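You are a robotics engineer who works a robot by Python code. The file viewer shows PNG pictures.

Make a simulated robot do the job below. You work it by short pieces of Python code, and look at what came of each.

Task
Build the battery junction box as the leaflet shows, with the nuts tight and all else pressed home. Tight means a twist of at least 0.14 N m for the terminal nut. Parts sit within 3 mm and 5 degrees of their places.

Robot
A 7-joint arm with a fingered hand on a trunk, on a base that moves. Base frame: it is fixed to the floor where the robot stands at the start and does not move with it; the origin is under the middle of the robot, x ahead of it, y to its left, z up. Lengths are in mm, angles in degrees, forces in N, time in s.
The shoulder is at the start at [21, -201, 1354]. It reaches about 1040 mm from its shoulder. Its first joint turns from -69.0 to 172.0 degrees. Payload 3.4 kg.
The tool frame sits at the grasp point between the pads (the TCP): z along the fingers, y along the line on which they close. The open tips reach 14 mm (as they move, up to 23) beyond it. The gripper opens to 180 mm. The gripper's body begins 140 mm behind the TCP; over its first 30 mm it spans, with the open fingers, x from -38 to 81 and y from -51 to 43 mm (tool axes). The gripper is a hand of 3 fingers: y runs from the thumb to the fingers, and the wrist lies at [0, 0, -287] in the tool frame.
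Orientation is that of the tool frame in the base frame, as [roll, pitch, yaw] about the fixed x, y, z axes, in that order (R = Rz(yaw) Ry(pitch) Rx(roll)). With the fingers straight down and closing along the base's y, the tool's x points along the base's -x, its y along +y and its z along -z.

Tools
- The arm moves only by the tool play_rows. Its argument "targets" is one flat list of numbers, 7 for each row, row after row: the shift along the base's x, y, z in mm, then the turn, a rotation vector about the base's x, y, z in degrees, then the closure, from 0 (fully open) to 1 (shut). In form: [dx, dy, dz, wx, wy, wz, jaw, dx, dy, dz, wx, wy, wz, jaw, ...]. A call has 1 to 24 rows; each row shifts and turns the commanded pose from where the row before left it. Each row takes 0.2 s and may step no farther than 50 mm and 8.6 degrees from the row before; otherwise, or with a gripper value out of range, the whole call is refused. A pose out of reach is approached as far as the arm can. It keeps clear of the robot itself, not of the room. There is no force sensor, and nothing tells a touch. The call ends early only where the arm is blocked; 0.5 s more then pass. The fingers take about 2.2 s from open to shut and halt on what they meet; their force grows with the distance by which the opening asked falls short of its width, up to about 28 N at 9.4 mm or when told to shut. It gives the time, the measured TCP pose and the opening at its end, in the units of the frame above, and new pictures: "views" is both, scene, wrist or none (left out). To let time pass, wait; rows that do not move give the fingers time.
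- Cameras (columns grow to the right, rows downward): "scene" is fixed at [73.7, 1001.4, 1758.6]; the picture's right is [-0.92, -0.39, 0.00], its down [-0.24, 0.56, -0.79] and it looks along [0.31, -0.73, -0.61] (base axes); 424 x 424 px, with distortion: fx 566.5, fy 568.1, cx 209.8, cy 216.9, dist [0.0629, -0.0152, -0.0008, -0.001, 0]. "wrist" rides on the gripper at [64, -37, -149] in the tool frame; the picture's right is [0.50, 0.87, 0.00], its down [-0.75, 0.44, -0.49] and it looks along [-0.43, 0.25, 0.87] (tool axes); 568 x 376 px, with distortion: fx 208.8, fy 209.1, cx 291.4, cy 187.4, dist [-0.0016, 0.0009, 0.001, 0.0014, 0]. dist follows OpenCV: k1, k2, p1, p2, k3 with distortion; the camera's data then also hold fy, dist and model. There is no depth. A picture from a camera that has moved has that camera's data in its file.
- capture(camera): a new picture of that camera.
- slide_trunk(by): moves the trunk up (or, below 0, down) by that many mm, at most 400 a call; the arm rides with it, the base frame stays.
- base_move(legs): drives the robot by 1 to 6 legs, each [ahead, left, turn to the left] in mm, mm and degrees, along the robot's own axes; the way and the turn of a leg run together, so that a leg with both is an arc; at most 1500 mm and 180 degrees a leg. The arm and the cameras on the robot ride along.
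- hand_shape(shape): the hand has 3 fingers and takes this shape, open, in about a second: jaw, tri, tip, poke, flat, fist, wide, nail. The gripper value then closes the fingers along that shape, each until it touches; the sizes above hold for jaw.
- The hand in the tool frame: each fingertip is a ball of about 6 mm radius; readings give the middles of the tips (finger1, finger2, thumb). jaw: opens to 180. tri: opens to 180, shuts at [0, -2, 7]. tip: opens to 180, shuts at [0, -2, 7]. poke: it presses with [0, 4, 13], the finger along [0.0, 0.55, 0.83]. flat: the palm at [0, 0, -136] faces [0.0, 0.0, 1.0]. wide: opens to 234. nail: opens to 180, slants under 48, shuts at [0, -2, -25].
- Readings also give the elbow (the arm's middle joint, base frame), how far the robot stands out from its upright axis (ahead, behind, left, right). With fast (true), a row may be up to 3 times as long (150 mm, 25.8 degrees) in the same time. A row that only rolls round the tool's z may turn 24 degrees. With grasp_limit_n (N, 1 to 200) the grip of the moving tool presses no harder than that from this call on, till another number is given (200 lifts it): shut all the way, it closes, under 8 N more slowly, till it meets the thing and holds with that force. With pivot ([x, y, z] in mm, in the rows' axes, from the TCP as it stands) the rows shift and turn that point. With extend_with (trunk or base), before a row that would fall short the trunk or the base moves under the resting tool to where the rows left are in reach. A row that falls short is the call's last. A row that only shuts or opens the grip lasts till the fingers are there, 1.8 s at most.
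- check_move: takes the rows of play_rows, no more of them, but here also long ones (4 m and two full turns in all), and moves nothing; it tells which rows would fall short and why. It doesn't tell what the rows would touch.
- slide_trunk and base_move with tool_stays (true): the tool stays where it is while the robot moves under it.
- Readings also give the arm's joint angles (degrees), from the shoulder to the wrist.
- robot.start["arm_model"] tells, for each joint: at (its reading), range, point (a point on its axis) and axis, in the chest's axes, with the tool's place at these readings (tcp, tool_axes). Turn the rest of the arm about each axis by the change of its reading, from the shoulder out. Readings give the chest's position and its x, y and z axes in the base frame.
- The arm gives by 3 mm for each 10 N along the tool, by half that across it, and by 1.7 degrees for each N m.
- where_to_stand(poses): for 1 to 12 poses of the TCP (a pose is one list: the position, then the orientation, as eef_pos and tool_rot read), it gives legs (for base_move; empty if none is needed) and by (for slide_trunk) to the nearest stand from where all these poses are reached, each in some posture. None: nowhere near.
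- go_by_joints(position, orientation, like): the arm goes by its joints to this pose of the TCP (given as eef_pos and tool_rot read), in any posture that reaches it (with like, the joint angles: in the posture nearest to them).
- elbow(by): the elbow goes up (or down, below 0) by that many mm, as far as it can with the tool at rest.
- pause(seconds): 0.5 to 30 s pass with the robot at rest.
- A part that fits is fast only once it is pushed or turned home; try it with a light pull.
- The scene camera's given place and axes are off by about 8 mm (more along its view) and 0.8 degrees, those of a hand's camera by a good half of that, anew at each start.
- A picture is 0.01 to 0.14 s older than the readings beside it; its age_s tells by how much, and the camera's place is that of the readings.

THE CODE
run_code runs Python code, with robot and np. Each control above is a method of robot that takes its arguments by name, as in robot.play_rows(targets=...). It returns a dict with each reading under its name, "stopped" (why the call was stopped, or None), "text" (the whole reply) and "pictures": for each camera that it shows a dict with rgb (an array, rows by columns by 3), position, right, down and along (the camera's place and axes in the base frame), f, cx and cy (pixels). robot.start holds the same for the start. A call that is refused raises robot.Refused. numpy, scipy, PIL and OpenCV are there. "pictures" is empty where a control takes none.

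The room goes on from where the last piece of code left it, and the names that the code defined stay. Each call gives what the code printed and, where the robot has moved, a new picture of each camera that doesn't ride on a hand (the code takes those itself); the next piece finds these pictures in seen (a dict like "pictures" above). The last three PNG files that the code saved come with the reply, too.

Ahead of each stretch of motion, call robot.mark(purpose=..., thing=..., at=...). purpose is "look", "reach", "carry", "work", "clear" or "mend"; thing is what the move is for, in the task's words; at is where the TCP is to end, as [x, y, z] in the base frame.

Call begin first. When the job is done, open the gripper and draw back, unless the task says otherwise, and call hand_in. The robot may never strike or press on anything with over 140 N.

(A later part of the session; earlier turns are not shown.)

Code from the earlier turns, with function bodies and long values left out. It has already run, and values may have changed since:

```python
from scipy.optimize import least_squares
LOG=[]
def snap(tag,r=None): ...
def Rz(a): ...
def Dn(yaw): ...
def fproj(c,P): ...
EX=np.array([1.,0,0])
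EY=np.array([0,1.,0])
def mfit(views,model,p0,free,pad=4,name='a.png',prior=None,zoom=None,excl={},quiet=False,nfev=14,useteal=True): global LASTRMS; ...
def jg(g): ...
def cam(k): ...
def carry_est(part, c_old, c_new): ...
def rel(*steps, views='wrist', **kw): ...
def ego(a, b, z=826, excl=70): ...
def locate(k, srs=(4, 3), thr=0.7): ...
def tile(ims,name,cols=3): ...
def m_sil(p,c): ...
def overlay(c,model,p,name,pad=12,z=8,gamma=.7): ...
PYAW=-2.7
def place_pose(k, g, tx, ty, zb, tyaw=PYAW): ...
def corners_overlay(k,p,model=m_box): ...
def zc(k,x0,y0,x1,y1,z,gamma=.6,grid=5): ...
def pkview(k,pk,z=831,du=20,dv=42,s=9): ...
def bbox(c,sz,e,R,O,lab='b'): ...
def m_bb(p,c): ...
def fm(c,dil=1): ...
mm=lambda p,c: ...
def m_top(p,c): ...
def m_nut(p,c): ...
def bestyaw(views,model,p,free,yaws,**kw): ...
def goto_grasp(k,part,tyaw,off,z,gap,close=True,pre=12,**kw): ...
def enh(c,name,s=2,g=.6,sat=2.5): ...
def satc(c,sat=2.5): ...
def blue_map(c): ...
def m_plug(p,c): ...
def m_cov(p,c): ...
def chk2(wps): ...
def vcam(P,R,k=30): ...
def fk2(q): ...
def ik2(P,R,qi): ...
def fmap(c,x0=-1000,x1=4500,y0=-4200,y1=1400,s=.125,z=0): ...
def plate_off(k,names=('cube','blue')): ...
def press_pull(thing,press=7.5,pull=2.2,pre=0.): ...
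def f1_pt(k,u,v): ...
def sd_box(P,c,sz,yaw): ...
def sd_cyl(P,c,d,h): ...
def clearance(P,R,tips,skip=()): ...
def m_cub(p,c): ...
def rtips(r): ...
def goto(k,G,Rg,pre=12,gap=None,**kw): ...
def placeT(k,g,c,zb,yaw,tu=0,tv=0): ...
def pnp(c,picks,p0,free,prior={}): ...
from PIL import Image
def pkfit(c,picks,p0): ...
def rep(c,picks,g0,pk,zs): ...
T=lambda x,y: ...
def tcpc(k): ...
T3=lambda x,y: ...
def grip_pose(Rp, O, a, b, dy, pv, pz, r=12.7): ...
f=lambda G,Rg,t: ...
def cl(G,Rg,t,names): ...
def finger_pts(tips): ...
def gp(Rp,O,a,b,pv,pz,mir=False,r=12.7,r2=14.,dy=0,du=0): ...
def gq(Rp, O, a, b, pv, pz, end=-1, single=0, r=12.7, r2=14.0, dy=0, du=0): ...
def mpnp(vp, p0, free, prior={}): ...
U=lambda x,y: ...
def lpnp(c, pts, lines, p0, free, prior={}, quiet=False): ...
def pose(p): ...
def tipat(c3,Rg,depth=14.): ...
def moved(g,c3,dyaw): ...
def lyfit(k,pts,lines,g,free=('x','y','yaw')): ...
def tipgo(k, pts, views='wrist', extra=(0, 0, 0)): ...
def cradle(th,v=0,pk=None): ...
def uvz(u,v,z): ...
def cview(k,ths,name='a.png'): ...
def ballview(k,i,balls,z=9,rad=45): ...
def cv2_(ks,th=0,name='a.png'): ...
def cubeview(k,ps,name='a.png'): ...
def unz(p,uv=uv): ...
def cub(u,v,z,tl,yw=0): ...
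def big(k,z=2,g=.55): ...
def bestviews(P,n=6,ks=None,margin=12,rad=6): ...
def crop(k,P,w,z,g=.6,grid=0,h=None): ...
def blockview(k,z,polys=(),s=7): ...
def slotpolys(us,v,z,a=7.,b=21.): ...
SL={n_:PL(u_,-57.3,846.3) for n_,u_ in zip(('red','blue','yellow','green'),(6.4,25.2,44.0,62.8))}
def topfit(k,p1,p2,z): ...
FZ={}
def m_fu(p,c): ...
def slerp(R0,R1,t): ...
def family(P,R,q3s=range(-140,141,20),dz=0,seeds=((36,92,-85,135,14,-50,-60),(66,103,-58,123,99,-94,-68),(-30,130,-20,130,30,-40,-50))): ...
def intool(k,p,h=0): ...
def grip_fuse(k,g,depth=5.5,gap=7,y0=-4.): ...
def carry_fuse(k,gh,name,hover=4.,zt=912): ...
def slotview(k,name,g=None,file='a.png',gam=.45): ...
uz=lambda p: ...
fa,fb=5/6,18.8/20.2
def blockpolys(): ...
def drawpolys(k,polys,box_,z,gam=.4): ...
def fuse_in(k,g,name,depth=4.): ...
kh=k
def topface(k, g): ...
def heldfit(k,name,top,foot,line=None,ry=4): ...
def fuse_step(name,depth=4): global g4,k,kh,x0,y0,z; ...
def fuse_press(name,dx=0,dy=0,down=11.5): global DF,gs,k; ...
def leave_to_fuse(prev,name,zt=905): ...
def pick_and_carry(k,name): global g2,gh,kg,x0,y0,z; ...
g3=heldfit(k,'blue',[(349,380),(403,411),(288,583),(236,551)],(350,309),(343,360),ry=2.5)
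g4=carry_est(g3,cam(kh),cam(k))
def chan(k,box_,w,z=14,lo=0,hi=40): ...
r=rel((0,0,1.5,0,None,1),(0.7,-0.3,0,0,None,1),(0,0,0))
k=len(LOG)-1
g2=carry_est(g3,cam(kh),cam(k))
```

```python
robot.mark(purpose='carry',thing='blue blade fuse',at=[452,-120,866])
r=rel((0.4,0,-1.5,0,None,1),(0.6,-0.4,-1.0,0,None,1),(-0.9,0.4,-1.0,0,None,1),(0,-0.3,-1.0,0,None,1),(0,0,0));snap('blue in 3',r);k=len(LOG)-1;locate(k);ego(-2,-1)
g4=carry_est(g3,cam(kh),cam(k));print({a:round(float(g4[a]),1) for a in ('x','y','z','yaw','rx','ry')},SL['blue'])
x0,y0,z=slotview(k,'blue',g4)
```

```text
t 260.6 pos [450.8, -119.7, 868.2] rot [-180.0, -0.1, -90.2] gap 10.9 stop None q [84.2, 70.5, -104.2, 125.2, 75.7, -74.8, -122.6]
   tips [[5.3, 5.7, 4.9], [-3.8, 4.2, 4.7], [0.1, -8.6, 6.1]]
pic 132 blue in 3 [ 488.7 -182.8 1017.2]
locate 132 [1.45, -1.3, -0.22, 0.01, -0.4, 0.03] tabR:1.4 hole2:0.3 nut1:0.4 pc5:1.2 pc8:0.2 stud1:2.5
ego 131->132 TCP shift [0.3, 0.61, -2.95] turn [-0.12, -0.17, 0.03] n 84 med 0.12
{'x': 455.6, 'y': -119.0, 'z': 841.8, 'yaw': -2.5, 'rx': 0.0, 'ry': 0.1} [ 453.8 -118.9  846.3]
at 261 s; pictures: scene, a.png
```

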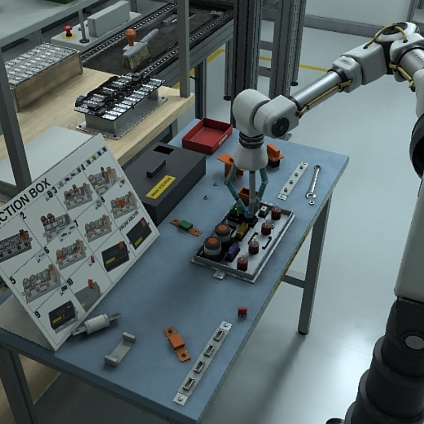

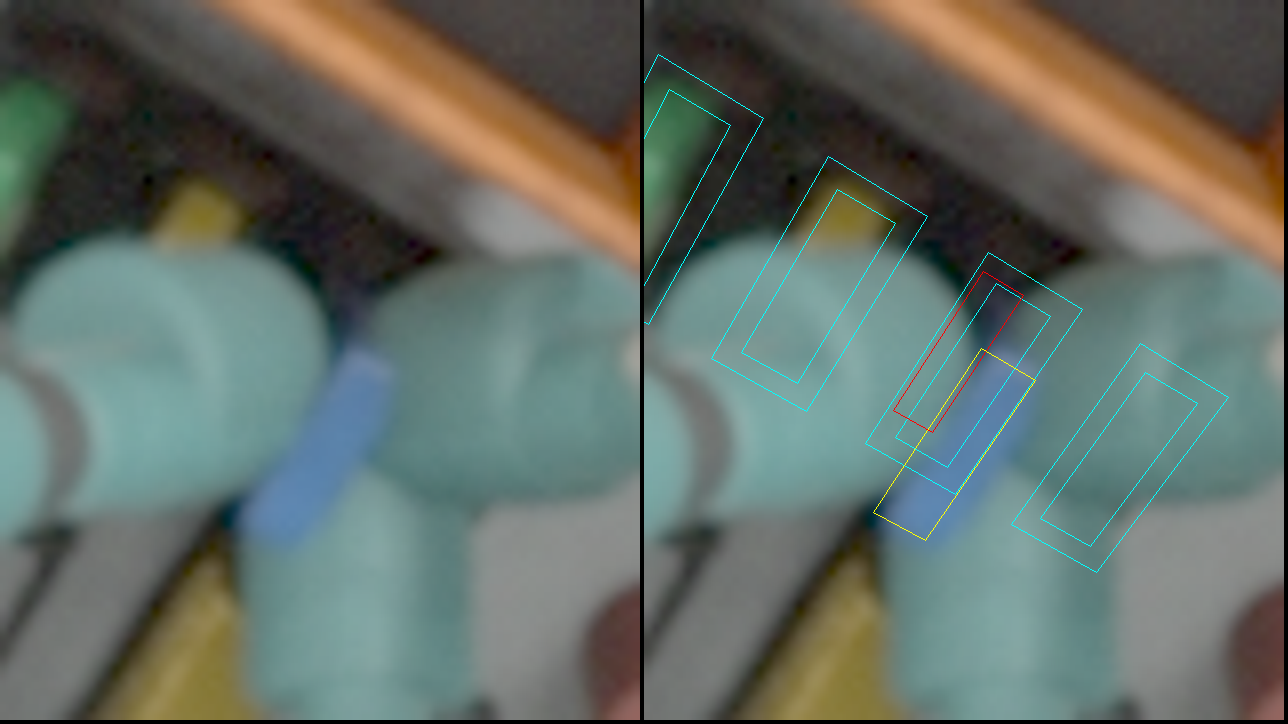

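```python
r=rel((-0.3,-0.8,-1.2,0,None,1),(0,-0.3,-1.3,0,None,1),(0,0,0));snap('blue in 4',r);k=len(LOG)-1;locate(k);ego(-2,-1)
g4=carry_est(g3,cam(kh),cam(k));print({a:round(float(g4[a]),1) for a in ('x','y','z','yaw','rx','ry')},SL['blue'])
x0,y0,z=slotview(k,'blue',g4)
tile([chan(k_,(275,135,315,185),(0,-1,1),12,-10,30) for k_ in (131,132,k)],'b.png',4)
```

```text
t 261.3 pos [452.8, -120.6, 866.9] rot [-180.0, 0.0, -90.2] gap 10.7 stop None q [84.0, 70.5, -104.2, 125.0, 75.6, -74.6, -122.9]
   tips [[5.3, 5.7, 4.9], [-3.8, 4.2, 4.7], [0.1, -8.6, 6.1]]
pic 133 blue in 4 [ 488.1 -185.1 1016.9]
locate 133 [0.69, -1.02, 1.02, 0.01, -0.44, -0.01] tabR:1.3 hole2:0.9 nut1:0.7 fh1:1.1 pc5:1.3 pc8:0.2 stud1:1.2
ego 132->133 TCP shift [0.03, -0.98, -1.5] turn [-0.03, -0.12, 0.02] n 84 med 0.11
{'x': 455.6, 'y': -120.0, 'z': 840.6, 'yaw': -2.4, 'rx': 0.1, 'ry': -0.1} [ 453.8 -118.9  846.3]
at 261 s; pictures: scene, a.png, b.png
```

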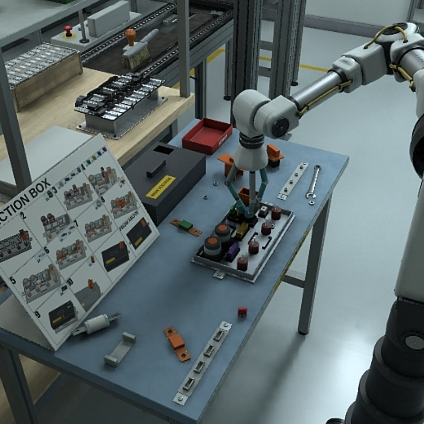

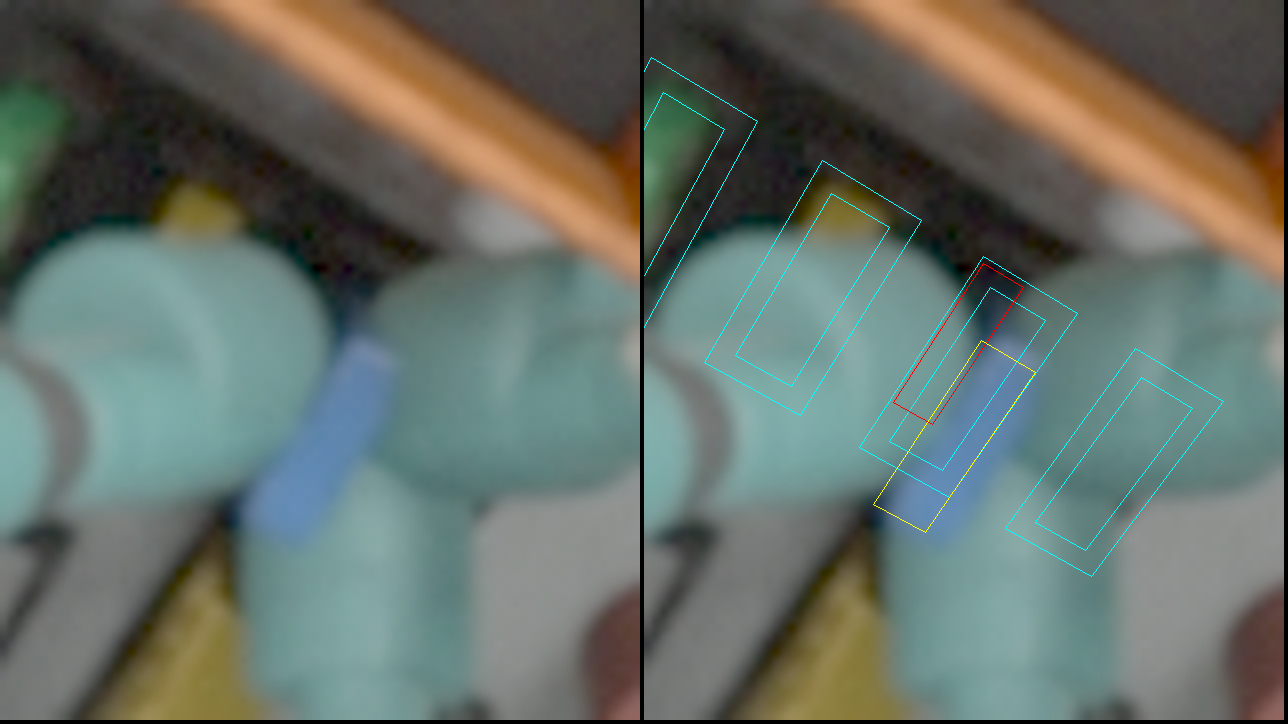

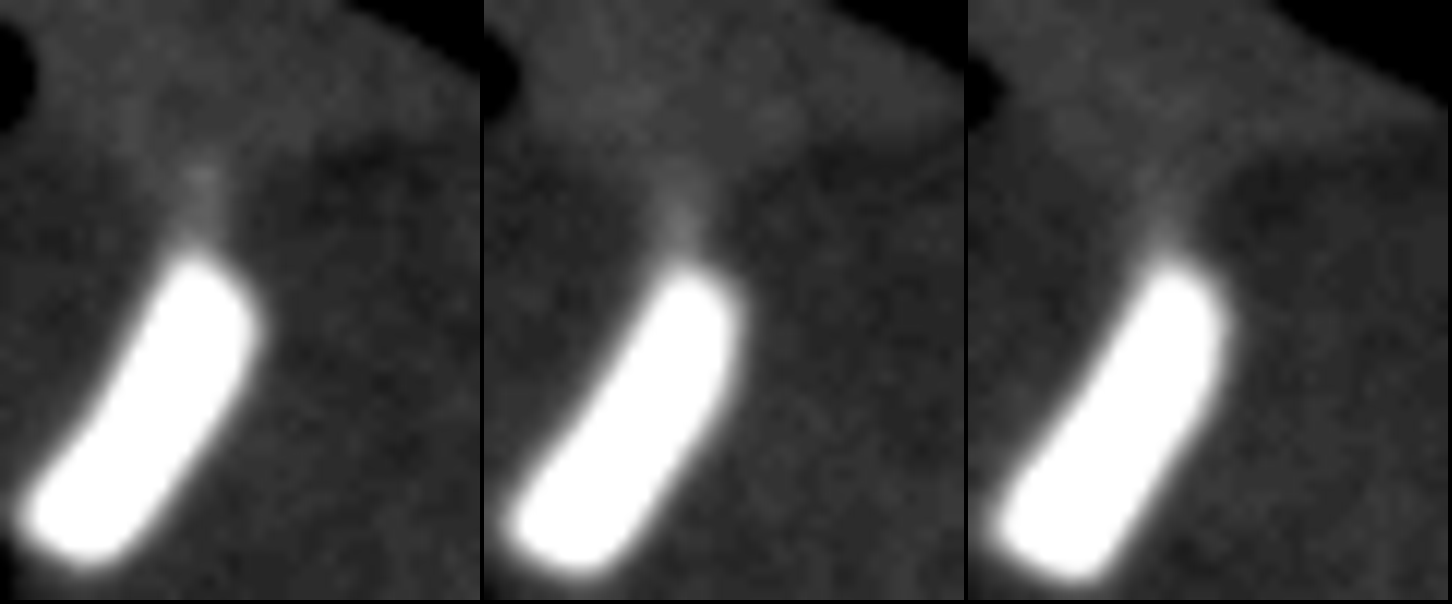

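```python
robot.mark(purpose='mend',thing='blue blade fuse',at=[452,-126,867])
r=rel((0,0,2.6,0,None,1),(-0.5,-5.3,0,0,None,3),(0,0,0));snap('blue drawn',r);k=len(LOG)-1;locate(k);ego(-2,-1)
g4=carry_est(g3,cam(kh),cam(k));print({a:round(float(g4[a]),1) for a in ('x','y','z','yaw','rx','ry')},SL['blue'])
x0,y0,z=slotview(k,'blue',g4)
tile([chan(k_,(275,135,315,185),(0,-1,1),12,-10,30) for k_ in (131,133,k)],'b.png',4)
```

```text
t 262.5 pos [451.0, -127.2, 867.6] rot [179.9, 0.2, -90.2] gap 10.6 stop None q [84.0, 71.3, -104.1, 124.9, 75.9, -74.6, -123.8]
   tips [[5.3, 5.7, 4.9], [-3.0, 4.5, 3.8], [0.1, -8.6, 6.1]]
pic 134 blue drawn [ 487.5 -190.  1016.2]
locate 134 [0.97, -1.13, -0.25, 0.05, -0.52, 0.01] tabR:1.3 hole2:1.0 nut1:0.5 fh1:0.9 pc5:1.2 pc8:0.2 stud1:2.4
ego 133->134 TCP shift [-0.88, -5.21, 0.41] turn [0.07, -0.05, -0.03] n 83 med 0.25
{'x': 454.9, 'y': -125.2, 'z': 841.1, 'yaw': -2.5, 'rx': 0.2, 'ry': 0.0} [ 453.8 -118.9  846.3]
at 263 s; pictures: scene, a.png, b.png
```

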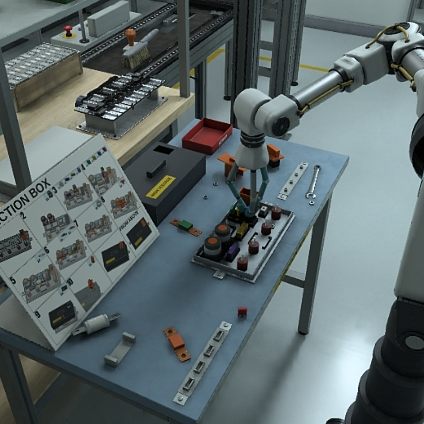

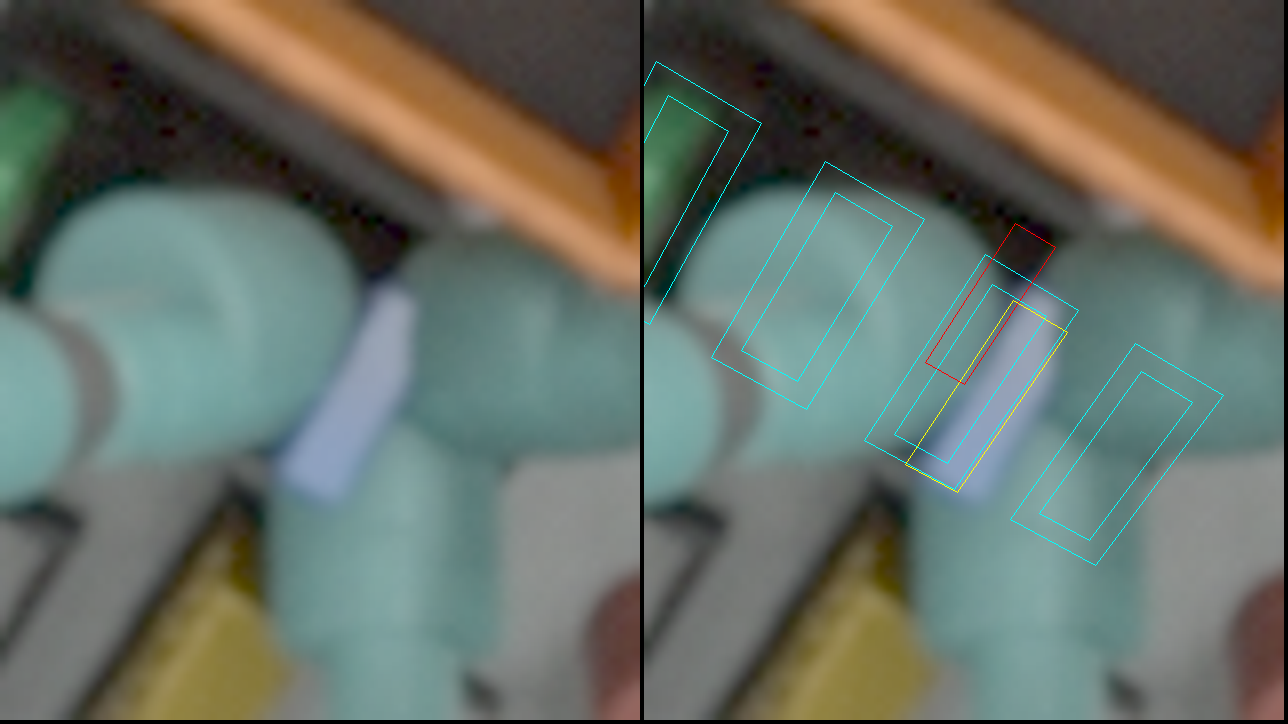

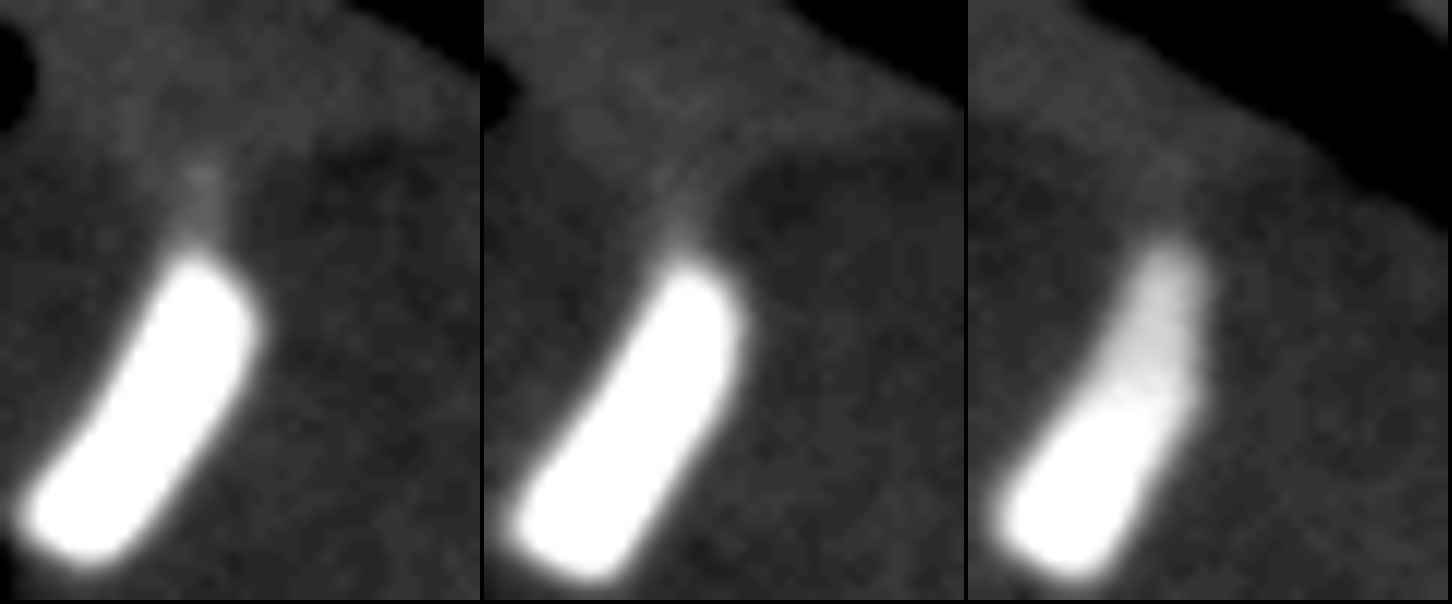

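```python
U_=Rz(PYAW)@EX
r=rel((-0.6,0,1.6,0,None,1),(0,0,0,-22*U_,None,6),(0,0,0),pivot=[3.5,0,-5.4]);snap('blue leaned',r);k=len(LOG)-1;locate(k)
g4=carry_est(g3,cam(kh),cam(k));print({a:round(float(g4[a]),1) for a in ('x','y','z','yaw','rx','ry')},SL['blue'])
P_,R_=tcpc(k);print('grip',Rz(-PYAW)@(P_+R_@[.4,-3.4,5.4]-SL['blue']))
x0,y0,z=slotview(k,'blue',None)
tile([chan(k_,(275,135,315,185),(0,-1,1),12,-10,30) for k_ in (131,134,k)],'b.png',4)
```

```text
t 264.4 pos [451.4, -125.5, 870.0] rot [179.1, -21.8, -90.1] gap 10.7 stop None q [87.0, 57.6, -111.5, 126.2, 67.0, -92.8, -106.8]
   tips [[5.3, 5.7, 4.9], [-3.0, 4.5, 3.8], [0.1, -8.6, 6.1]]
pic 135 blue leaned [ 490.4 -129.5 1030.4]
locate 135 [0.15, -0.29, 0.17, -0.05, -0.04, 0.05] tabR:0.6 hole2:0.2 nut1:0.9 stripb:0.3 pc3:0.9 pc5:1.9 pc8:0.2 pc9:0.6
{'x': 454.1, 'y': -133.7, 'z': 844.1, 'yaw': -2.6, 'rx': -21.8, 'ry': 0.3} [ 453.8 -118.9  846.3]
grip [ 1.2 -9.1 17. ]
at 264 s; pictures: scene, a.png, b.png
```

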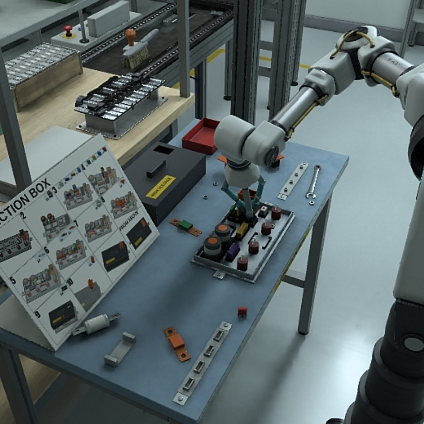

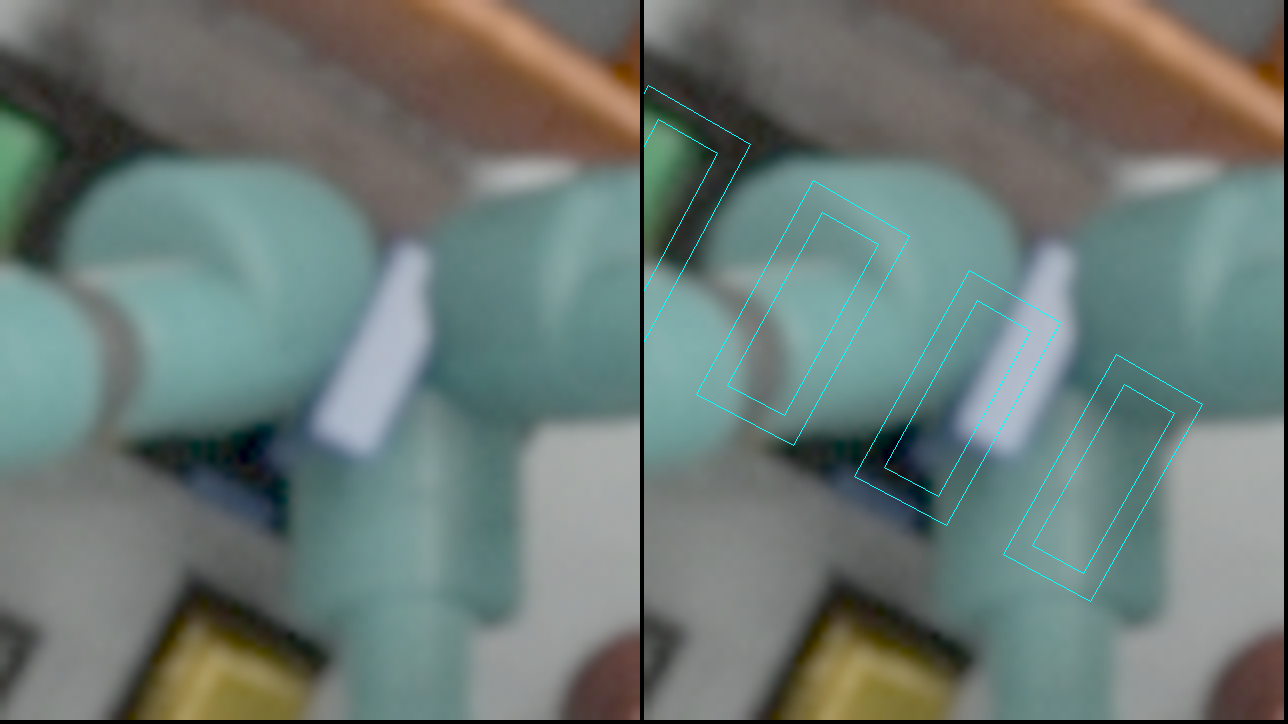

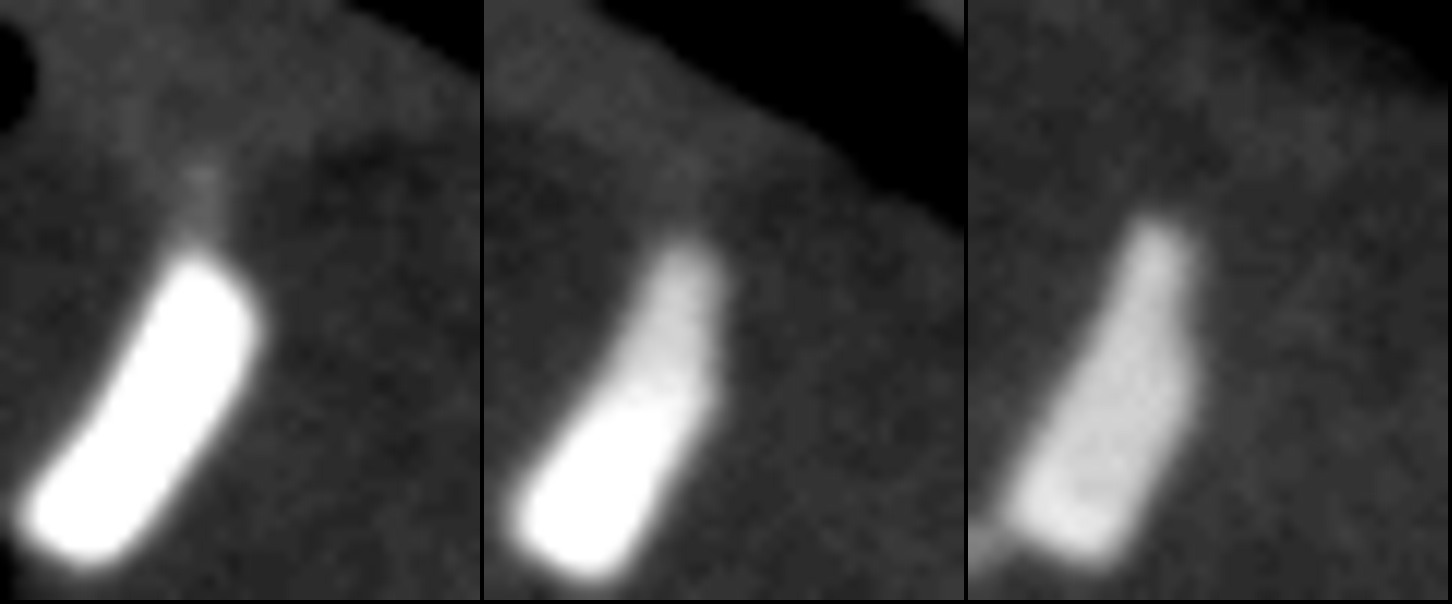

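```python
I=zc(k,262,145,307,200,17,.4,5);J=chan(k,(262,145,307,200),(0,-1,1),17,-10,20)
tile([I,J],'a.png',2)
```

```text
at 264 s; pictures: a.png
```

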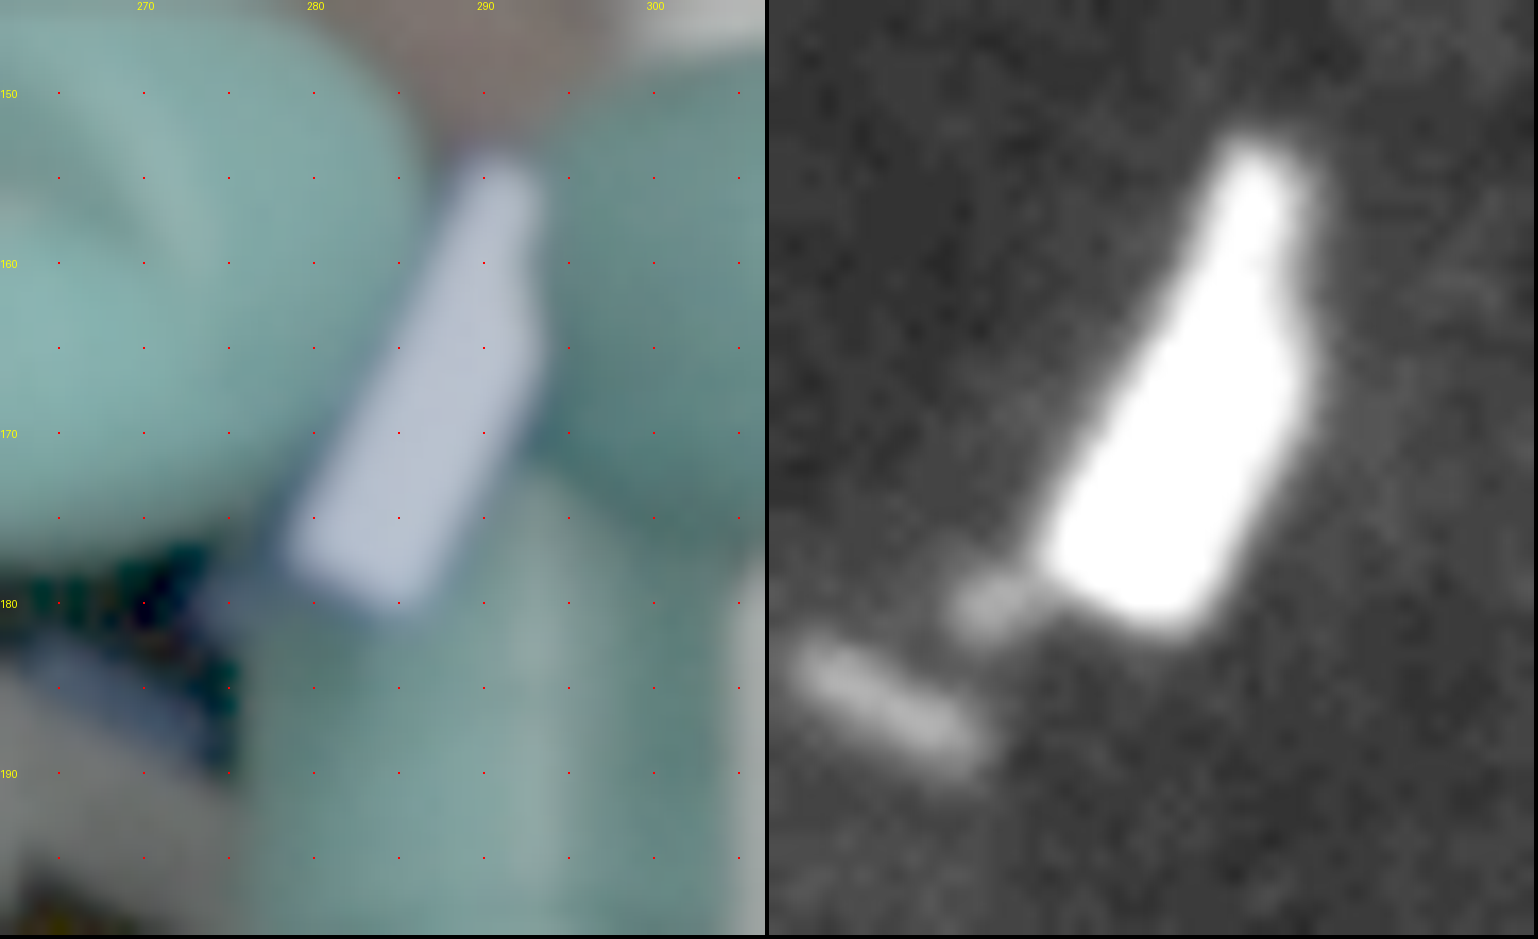

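```python
def fit_held2(k,name,pts,lines,gripv=-1.8,L=19.8,h=24.):
    # pose with the pinch point kept at its place on the fuse
    P_,R_=tcpc(k);Gp=P_+R_@[.4,-3.4,5.4];c=cam(k);S_=np.array([3,10.1,h])
    def mk(x): return dict(g3,x=x[0],y=x[1],z=x[2],yaw=x[3],rx=x[4],ry=x[5],h=h)
    def f(x):
        R2,O=pose(mk(x));pr=lambda a:fproj(c,(np.array([a],float)*S_)@R2.T+O)[0];l=[]
        for a,b,q_ in lines: A,B_=pr(a),pr(b);t=(B_-A)/np.linalg.norm(B_-A);l.append(t[0]*(q_[1]-A[1])-t[1]*(q_[0]-A[0]))
        return np.r_[np.ravel([pr(a)-b for a,b in pts])/.5,np.array(l)/.5,(O+R2@[0,gripv,L]-Gp)/[1.5,1.5,.7],x[5]/4]
    r_=least_squares(f,[*SL[name],PYAW,15,0]);p=mk(r_.x);R2,O=pose(p)
    print(r_.x.round(1),'res',r_.fun.round(1));print('corners',[(Rz(-PYAW)@(O+R2@[0,b,0]-SL[name])).round(1) for b in (-9.4,9.4)],'top',(Rz(-PYAW)@(O+R2@[0,0,h]-SL[name])).round(1));return p
for h_,L_ in ((24,19.8),(22,17.8)):
    g5=fit_held2(k,'blue',[((1,1,1),(277.3,178.0)),((-1,1,1),(285.8,182.0)),((1,-1,1),(288.8,152.3)),((fa,fb,0),(271.8,180.3))],[((-1,1,1),(-1,-1,1),(292.3,170))],L=L_,h=h_)
slotview(k,'blue',g5)
```

```text
[ 454.2 -120.4  845.5   -0.1   15.5   -0.1] res [ 2.6 -0.4 -0.4 -1.5  0.4  3.6  0.4 -0.6  3.4 -0.2  0.4  1.1 -0. ]
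corners [array([  0.9, -10.6,  -3.4]), array([0.1, 7.5, 1.7])] top [ 0.8 -7.9 22.3]
[ 454.6 -120.7  847.5   -0.4   16.4   -0.8] res [ 2.6 -0.4 -0.4 -1.5  0.3  3.7  0.6 -0.7  3.5 -0.2  0.4  1.1 -0.2]
corners [array([  1.2, -10.7,  -1.4]), array([0.5, 7.3, 3.8])] top [ 0.8 -7.9 22.3]
at 264 s; pictures: a.png
```

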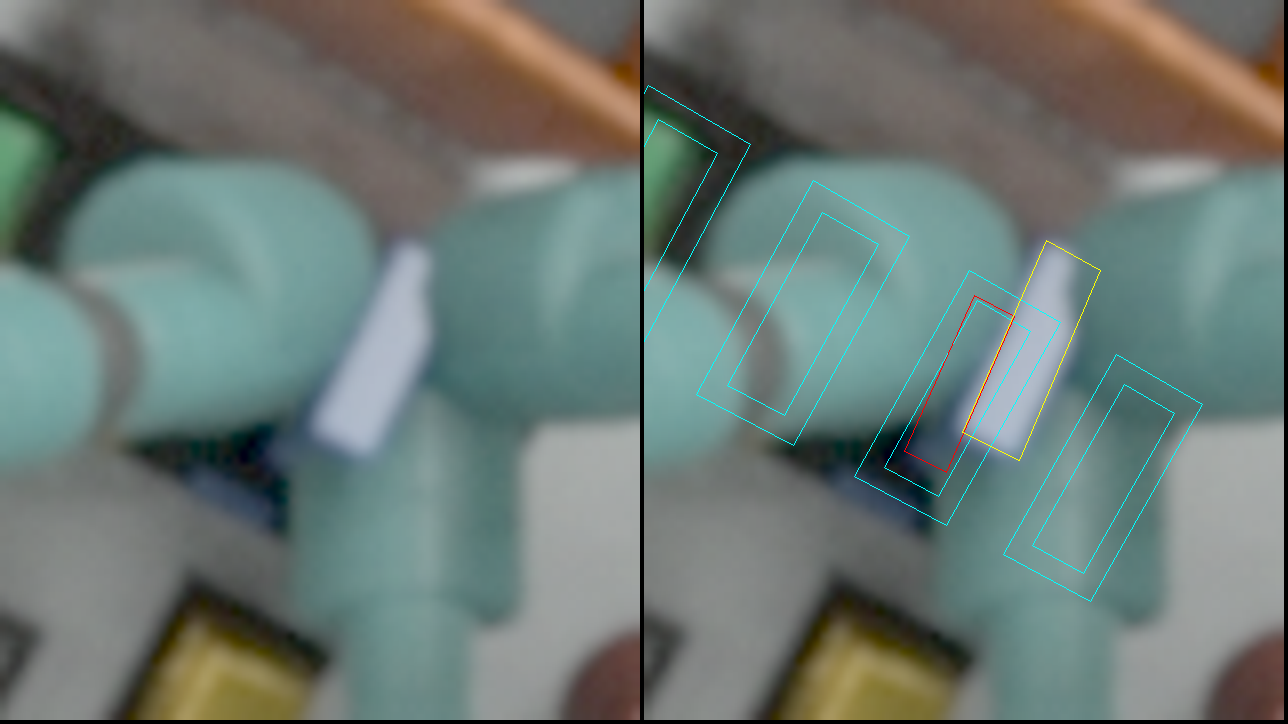

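```python
V_=Rz(PYAW)@EY
def gripat(k,name):
    P_,R_=tcpc(k);return Rz(-PYAW)@(P_+R_@[.4,-3.4,5.4]-SL[name])
P_,R_=tcpc(k);cor=SL['blue']+Rz(PYAW)@[.7,-10.4,-3.0]
d1=1.0*V_+[-.4,0,-3.3];d2=2.0*V_+[0,0,-1.8]
r=rel((*d1,0,None,2),(0,0,-.4,-10*U_,None,4),(*d2,0,None,2),(0,0,0),pivot=[float(v) for v in cor-P_]);snap('blue swung',r);k=len(LOG)-1;locate(k)
print('grip',gripat(k,'blue'))
x0,y0,z=slotview(k,'blue',dict(g3,x=SL['blue'][0],y=SL['blue'][1],z=839.3,yaw=PYAW,rx=0,ry=0))
```

```text
t 266.2 pos [450.7, -117.9, 864.9] rot [178.8, -32.1, -90.1] gap 10.6 stop None q [85.4, 49.2, -114.0, 123.7, 65.4, -101.1, -99.9]
   tips [[5.3, 5.7, 4.9], [-3.0, 4.5, 3.8], [0.1, -8.6, 6.1]]
pic 136 blue swung [ 489.5  -92.2 1024.3]
locate 136 [-0.23, -2.02, 0.38, -0.02, -0.17, 0.0] hole1:0.1 nut1:1.0 stripb:0.3 pc3:0.5 pc5:0.7 pc8:1.0 pc9:0.1
grip [ 0.5 -2.9 13. ]
at 266 s; pictures: scene, a.png
```

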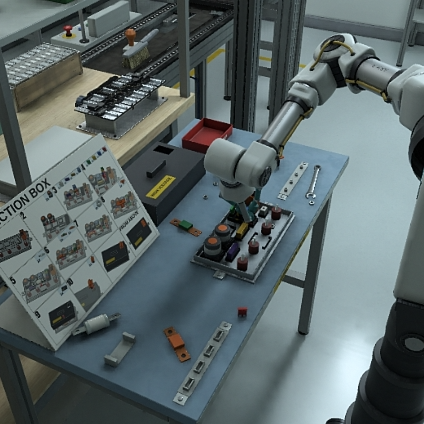

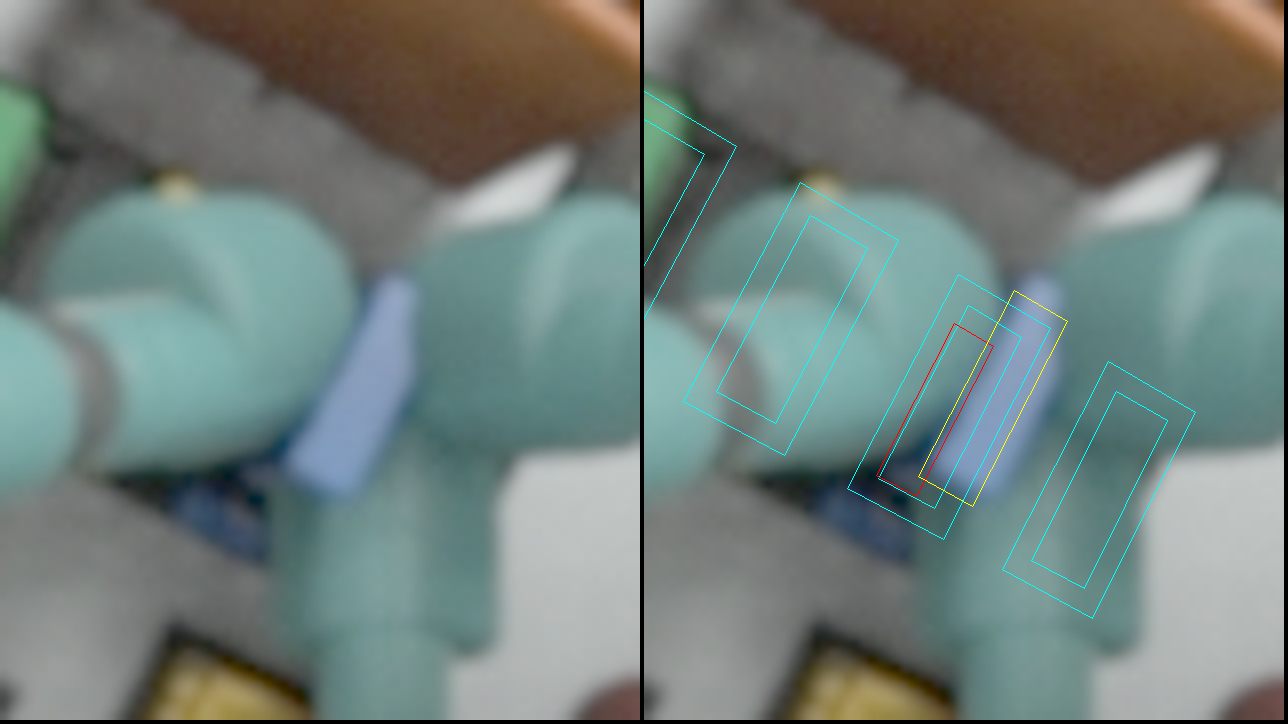

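```python
robot.mark(purpose='work',thing='blue blade fuse',at=[451,-117,861])
r=rel((0.3,0.3,-1,0,jg(4),1),(0,0,-5.5,0,None,4),(0,0,0),grasp_limit_n=13);snap('blue pressed',r);k=len(LOG)-1;locate(k);a=ego(-2,-1)
print('grip',gripat(k,'blue'))
gs=dict(g3,x=SL['blue'][0],y=SL['blue'][1],z=837.5,yaw=PYAW,rx=0,ry=0);x0,y0,z=slotview(k,'blue',gs)
```

```text
t 267.5 pos [451.3, -116.9, 861.2] rot [179.1, -32.3, -90.2] gap 11.0 stop None q [85.0, 49.1, -114.2, 123.5, 64.8, -100.9, -99.7]
   tips [[3.5, 4.8, 5.3], [-3.0, 4.7, 4.6], [0.0, -8.7, 5.1]]
pic 137 blue pressed [ 490.3  -93.5 1021. ]
locate 137 [0.13, 0.08, 0.09, -0.25, -0.06, -0.01] hole1:0.1 nut1:0.9 stripb:0.4 pc2:0.4 pc3:0.6 pc5:0.9 pc8:0.9 pc9:0.1
ego 136->137 TCP shift [0.19, 0.63, -3.28] turn [-0.22, -0.35, 0.05] n 83 med 0.12
grip [ 0.3 -2.6 10.1]
at 268 s; pictures: scene, a.png
```

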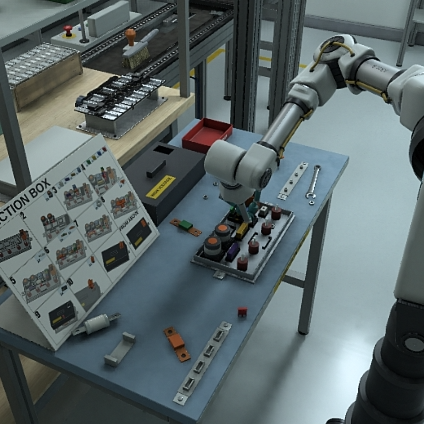

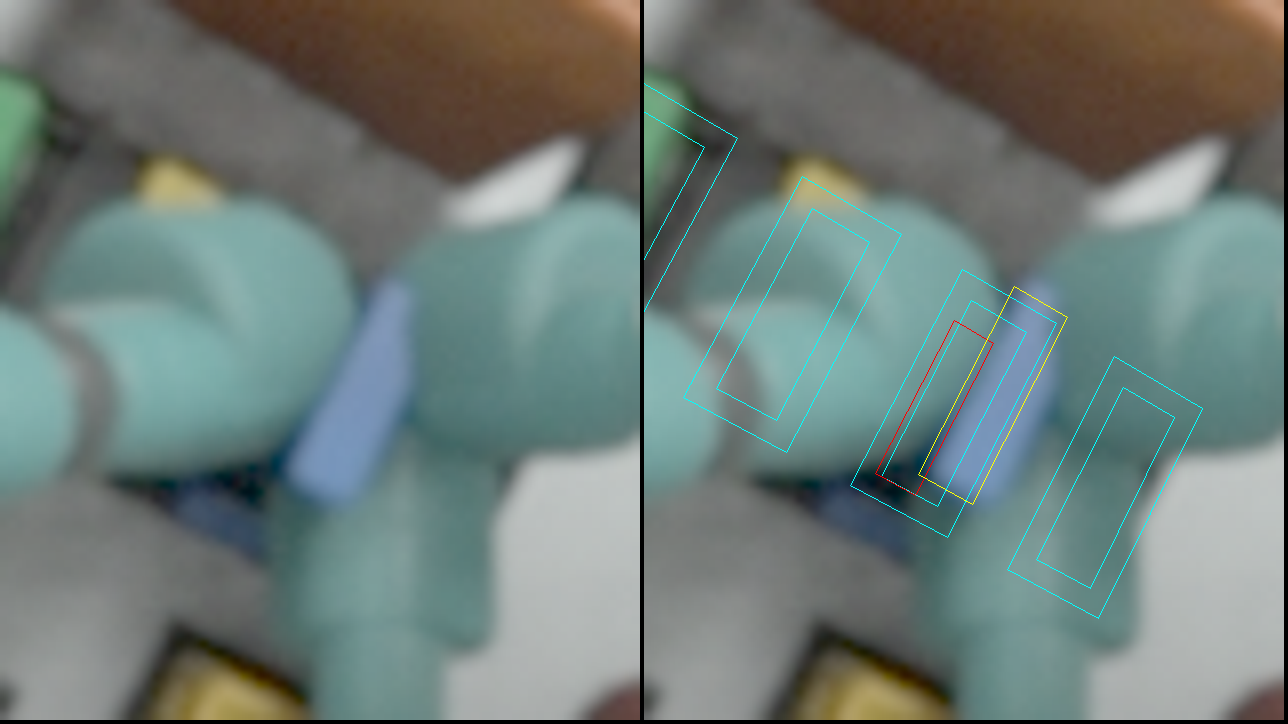

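```python
r=rel((0.4,0.3,-1.3,0,None,1),(0,0,0));snap('blue pressed 2',r);k=len(LOG)-1;locate(k);a=ego(-2,-1);print('grip',gripat(k,'blue'))
DF=4.5+1.3+a[2];print('press N',DF/.3)
r=rel((0,0.8,DF+1.6,0,None,2),(0,0,0));snap('blue pull',r);k=len(LOG)-1;locate(k);b=ego(-2,-1);print('grip',gripat(k,'blue'))
slotview(k,'blue',gs,'b.png')
```

```text
t 268.0 pos [450.9, -118.0, 859.3] rot [179.1, -32.3, -90.3] gap 11.1 stop None q [84.8, 49.0, -114.2, 123.4, 64.6, -100.8, -99.6]
   tips [[3.5, 4.8, 5.3], [-3.0, 4.7, 4.6], [0.0, -8.7, 5.1]]
pic 138 blue pressed 2 [ 489.7  -91.7 1020.6]
locate 138 [0.13, -1.31, 0.85, -0.08, -0.09, 0.01] hole1:0.1 nut1:1.0 stripb:0.4 pc2:0.4 pc3:0.5 pc5:1.0 pc8:0.9 pc9:0.2
ego 137->138 TCP shift [0.02, 0.42, -1.27] turn [-0.04, -0.06, -0.02] n 87 med 0.08
grip [ 0.4 -2.5  9. ]
press N 15.106462480893788
t 268.7 pos [450.8, -117.9, 859.8] rot [179.0, -32.2, -90.1] gap 11.0 stop None q [84.9, 49.0, -114.1, 123.4, 65.0, -100.9, -99.8]
   tips [[3.5, 4.8, 5.3], [-4.0, 4.3, 5.5], [0.0, -8.7, 5.1]]
pic 139 blue pull [ 490.6  -93.  1020.4]
locate 139 [-0.16, -0.43, 0.27, -0.14, -0.12, 0.05] hole1:0.1 nut1:1.1 stripb:0.3 pc2:0.3 pc3:0.6 pc5:1.2 pc8:1.0 pc9:0.2
ego 138->139 TCP shift [0.06, 0.06, 0.51] turn [0.14, 0.34, -0.0] n 94 med 0.09
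grip [ 1.1 -2.4  9.3]
at 269 s; pictures: scene, b.png
```

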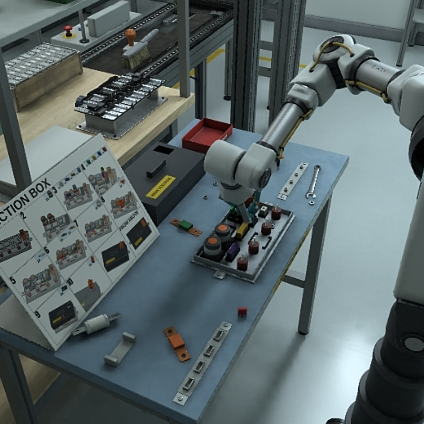

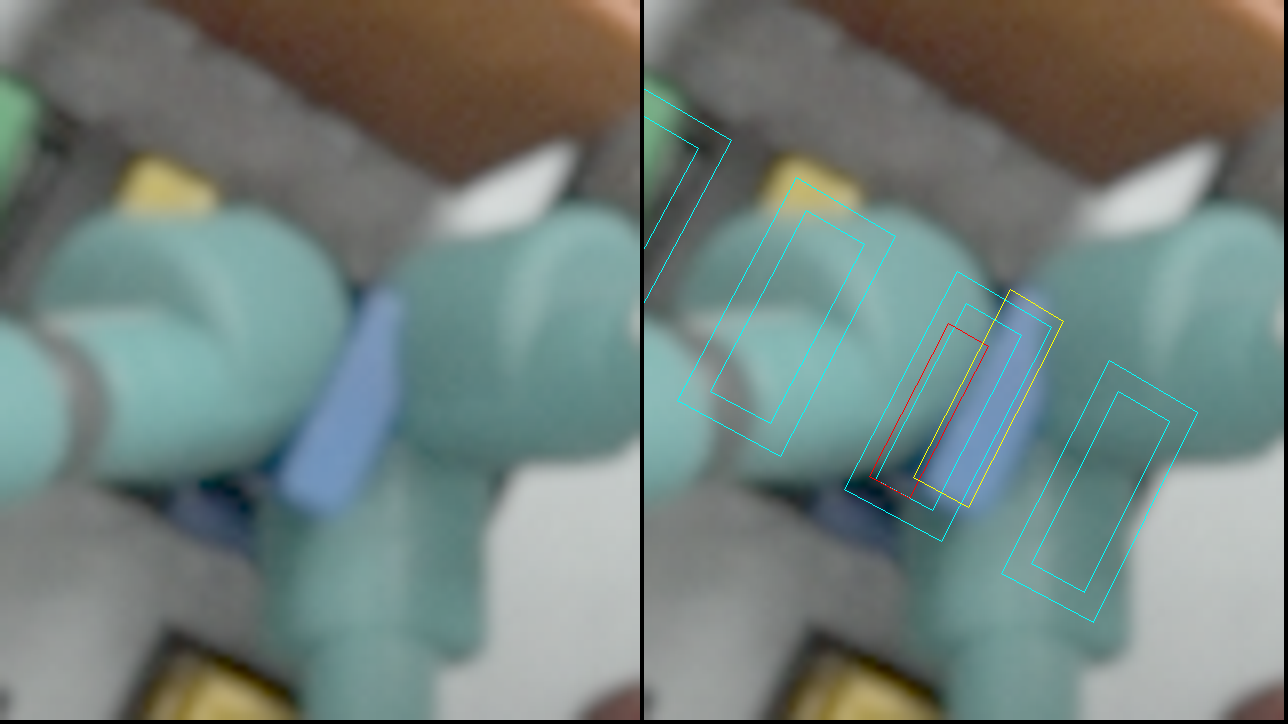

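```python
g=FZ['red'];Rg=Dn(g['yaw']+270)
FZ['red']=mfit([cam(117),cam(11),cam(109)],m_fu,FZ['red'],['x','y','yaw'],name=None)
for P_ in ((350,160,905),(343,196,875)): print(ik2(P_,Rg,[70,33,-100,136,62,-88,-9])[0].round())
k=leave_to_fuse('blue','red',zt=900)
```

```text
x=343.83(0.06) y=193.45(0.07) yaw=-64.14(0.09) rms 5.39
[  87.   38. -104.  141.   74.  -82.  -10.]
[  83.   31. -106.  138.   70.  -82.   -6.]
t 270.4 pos [450.5, -117.8, 884.8] rot [178.7, -31.8, -89.9] gap 15.2 stop None q [87.0, 50.0, -112.5, 125.3, 67.6, -102.9, -100.3]
   tips [[8.9, 6.4, 5.9], [-9.2, 5.7, 6.3], [-0.5, -10.7, 6.2]]
pic 140 left blue [ 491.3  -93.1 1045.6]
locate 140 [-0.25, -0.04, 1.85, -0.06, -0.02, 0.09] hole2:0.6 nut2:0.4 nut1:1.0 stripb:0.3 pc3:0.5 pc5:1.2 pc8:0.4 pc9:0.3
t 273.1 pos [343.1, 199.1, 860.0] rot [179.6, -0.1, -154.0] gap 28.0 stop None q [73.1, 31.2, -99.7, 136.4, 65.7, -88.3, -8.8]
   tips [[17.2, 9.9, 7.1], [-18.6, 9.8, 7.5], [-0.4, -20.1, 6.8]]
pic 141 above red [ 301.4  137.5 1008.6]
locate 141 [0.37, 0.3, -0.7, -0.07, 0.01, 0.04] tabL:0.2 bh1:0.6 slot1:0.2
x=344.26(0.27) y=193.44(0.26) yaw=-63.79(1.02) rms 2.65
[341.7 199.7 860. ] [ 0.4 -6.9 16.5]
at 273 s; pictures: scene, a.png, b.png
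```

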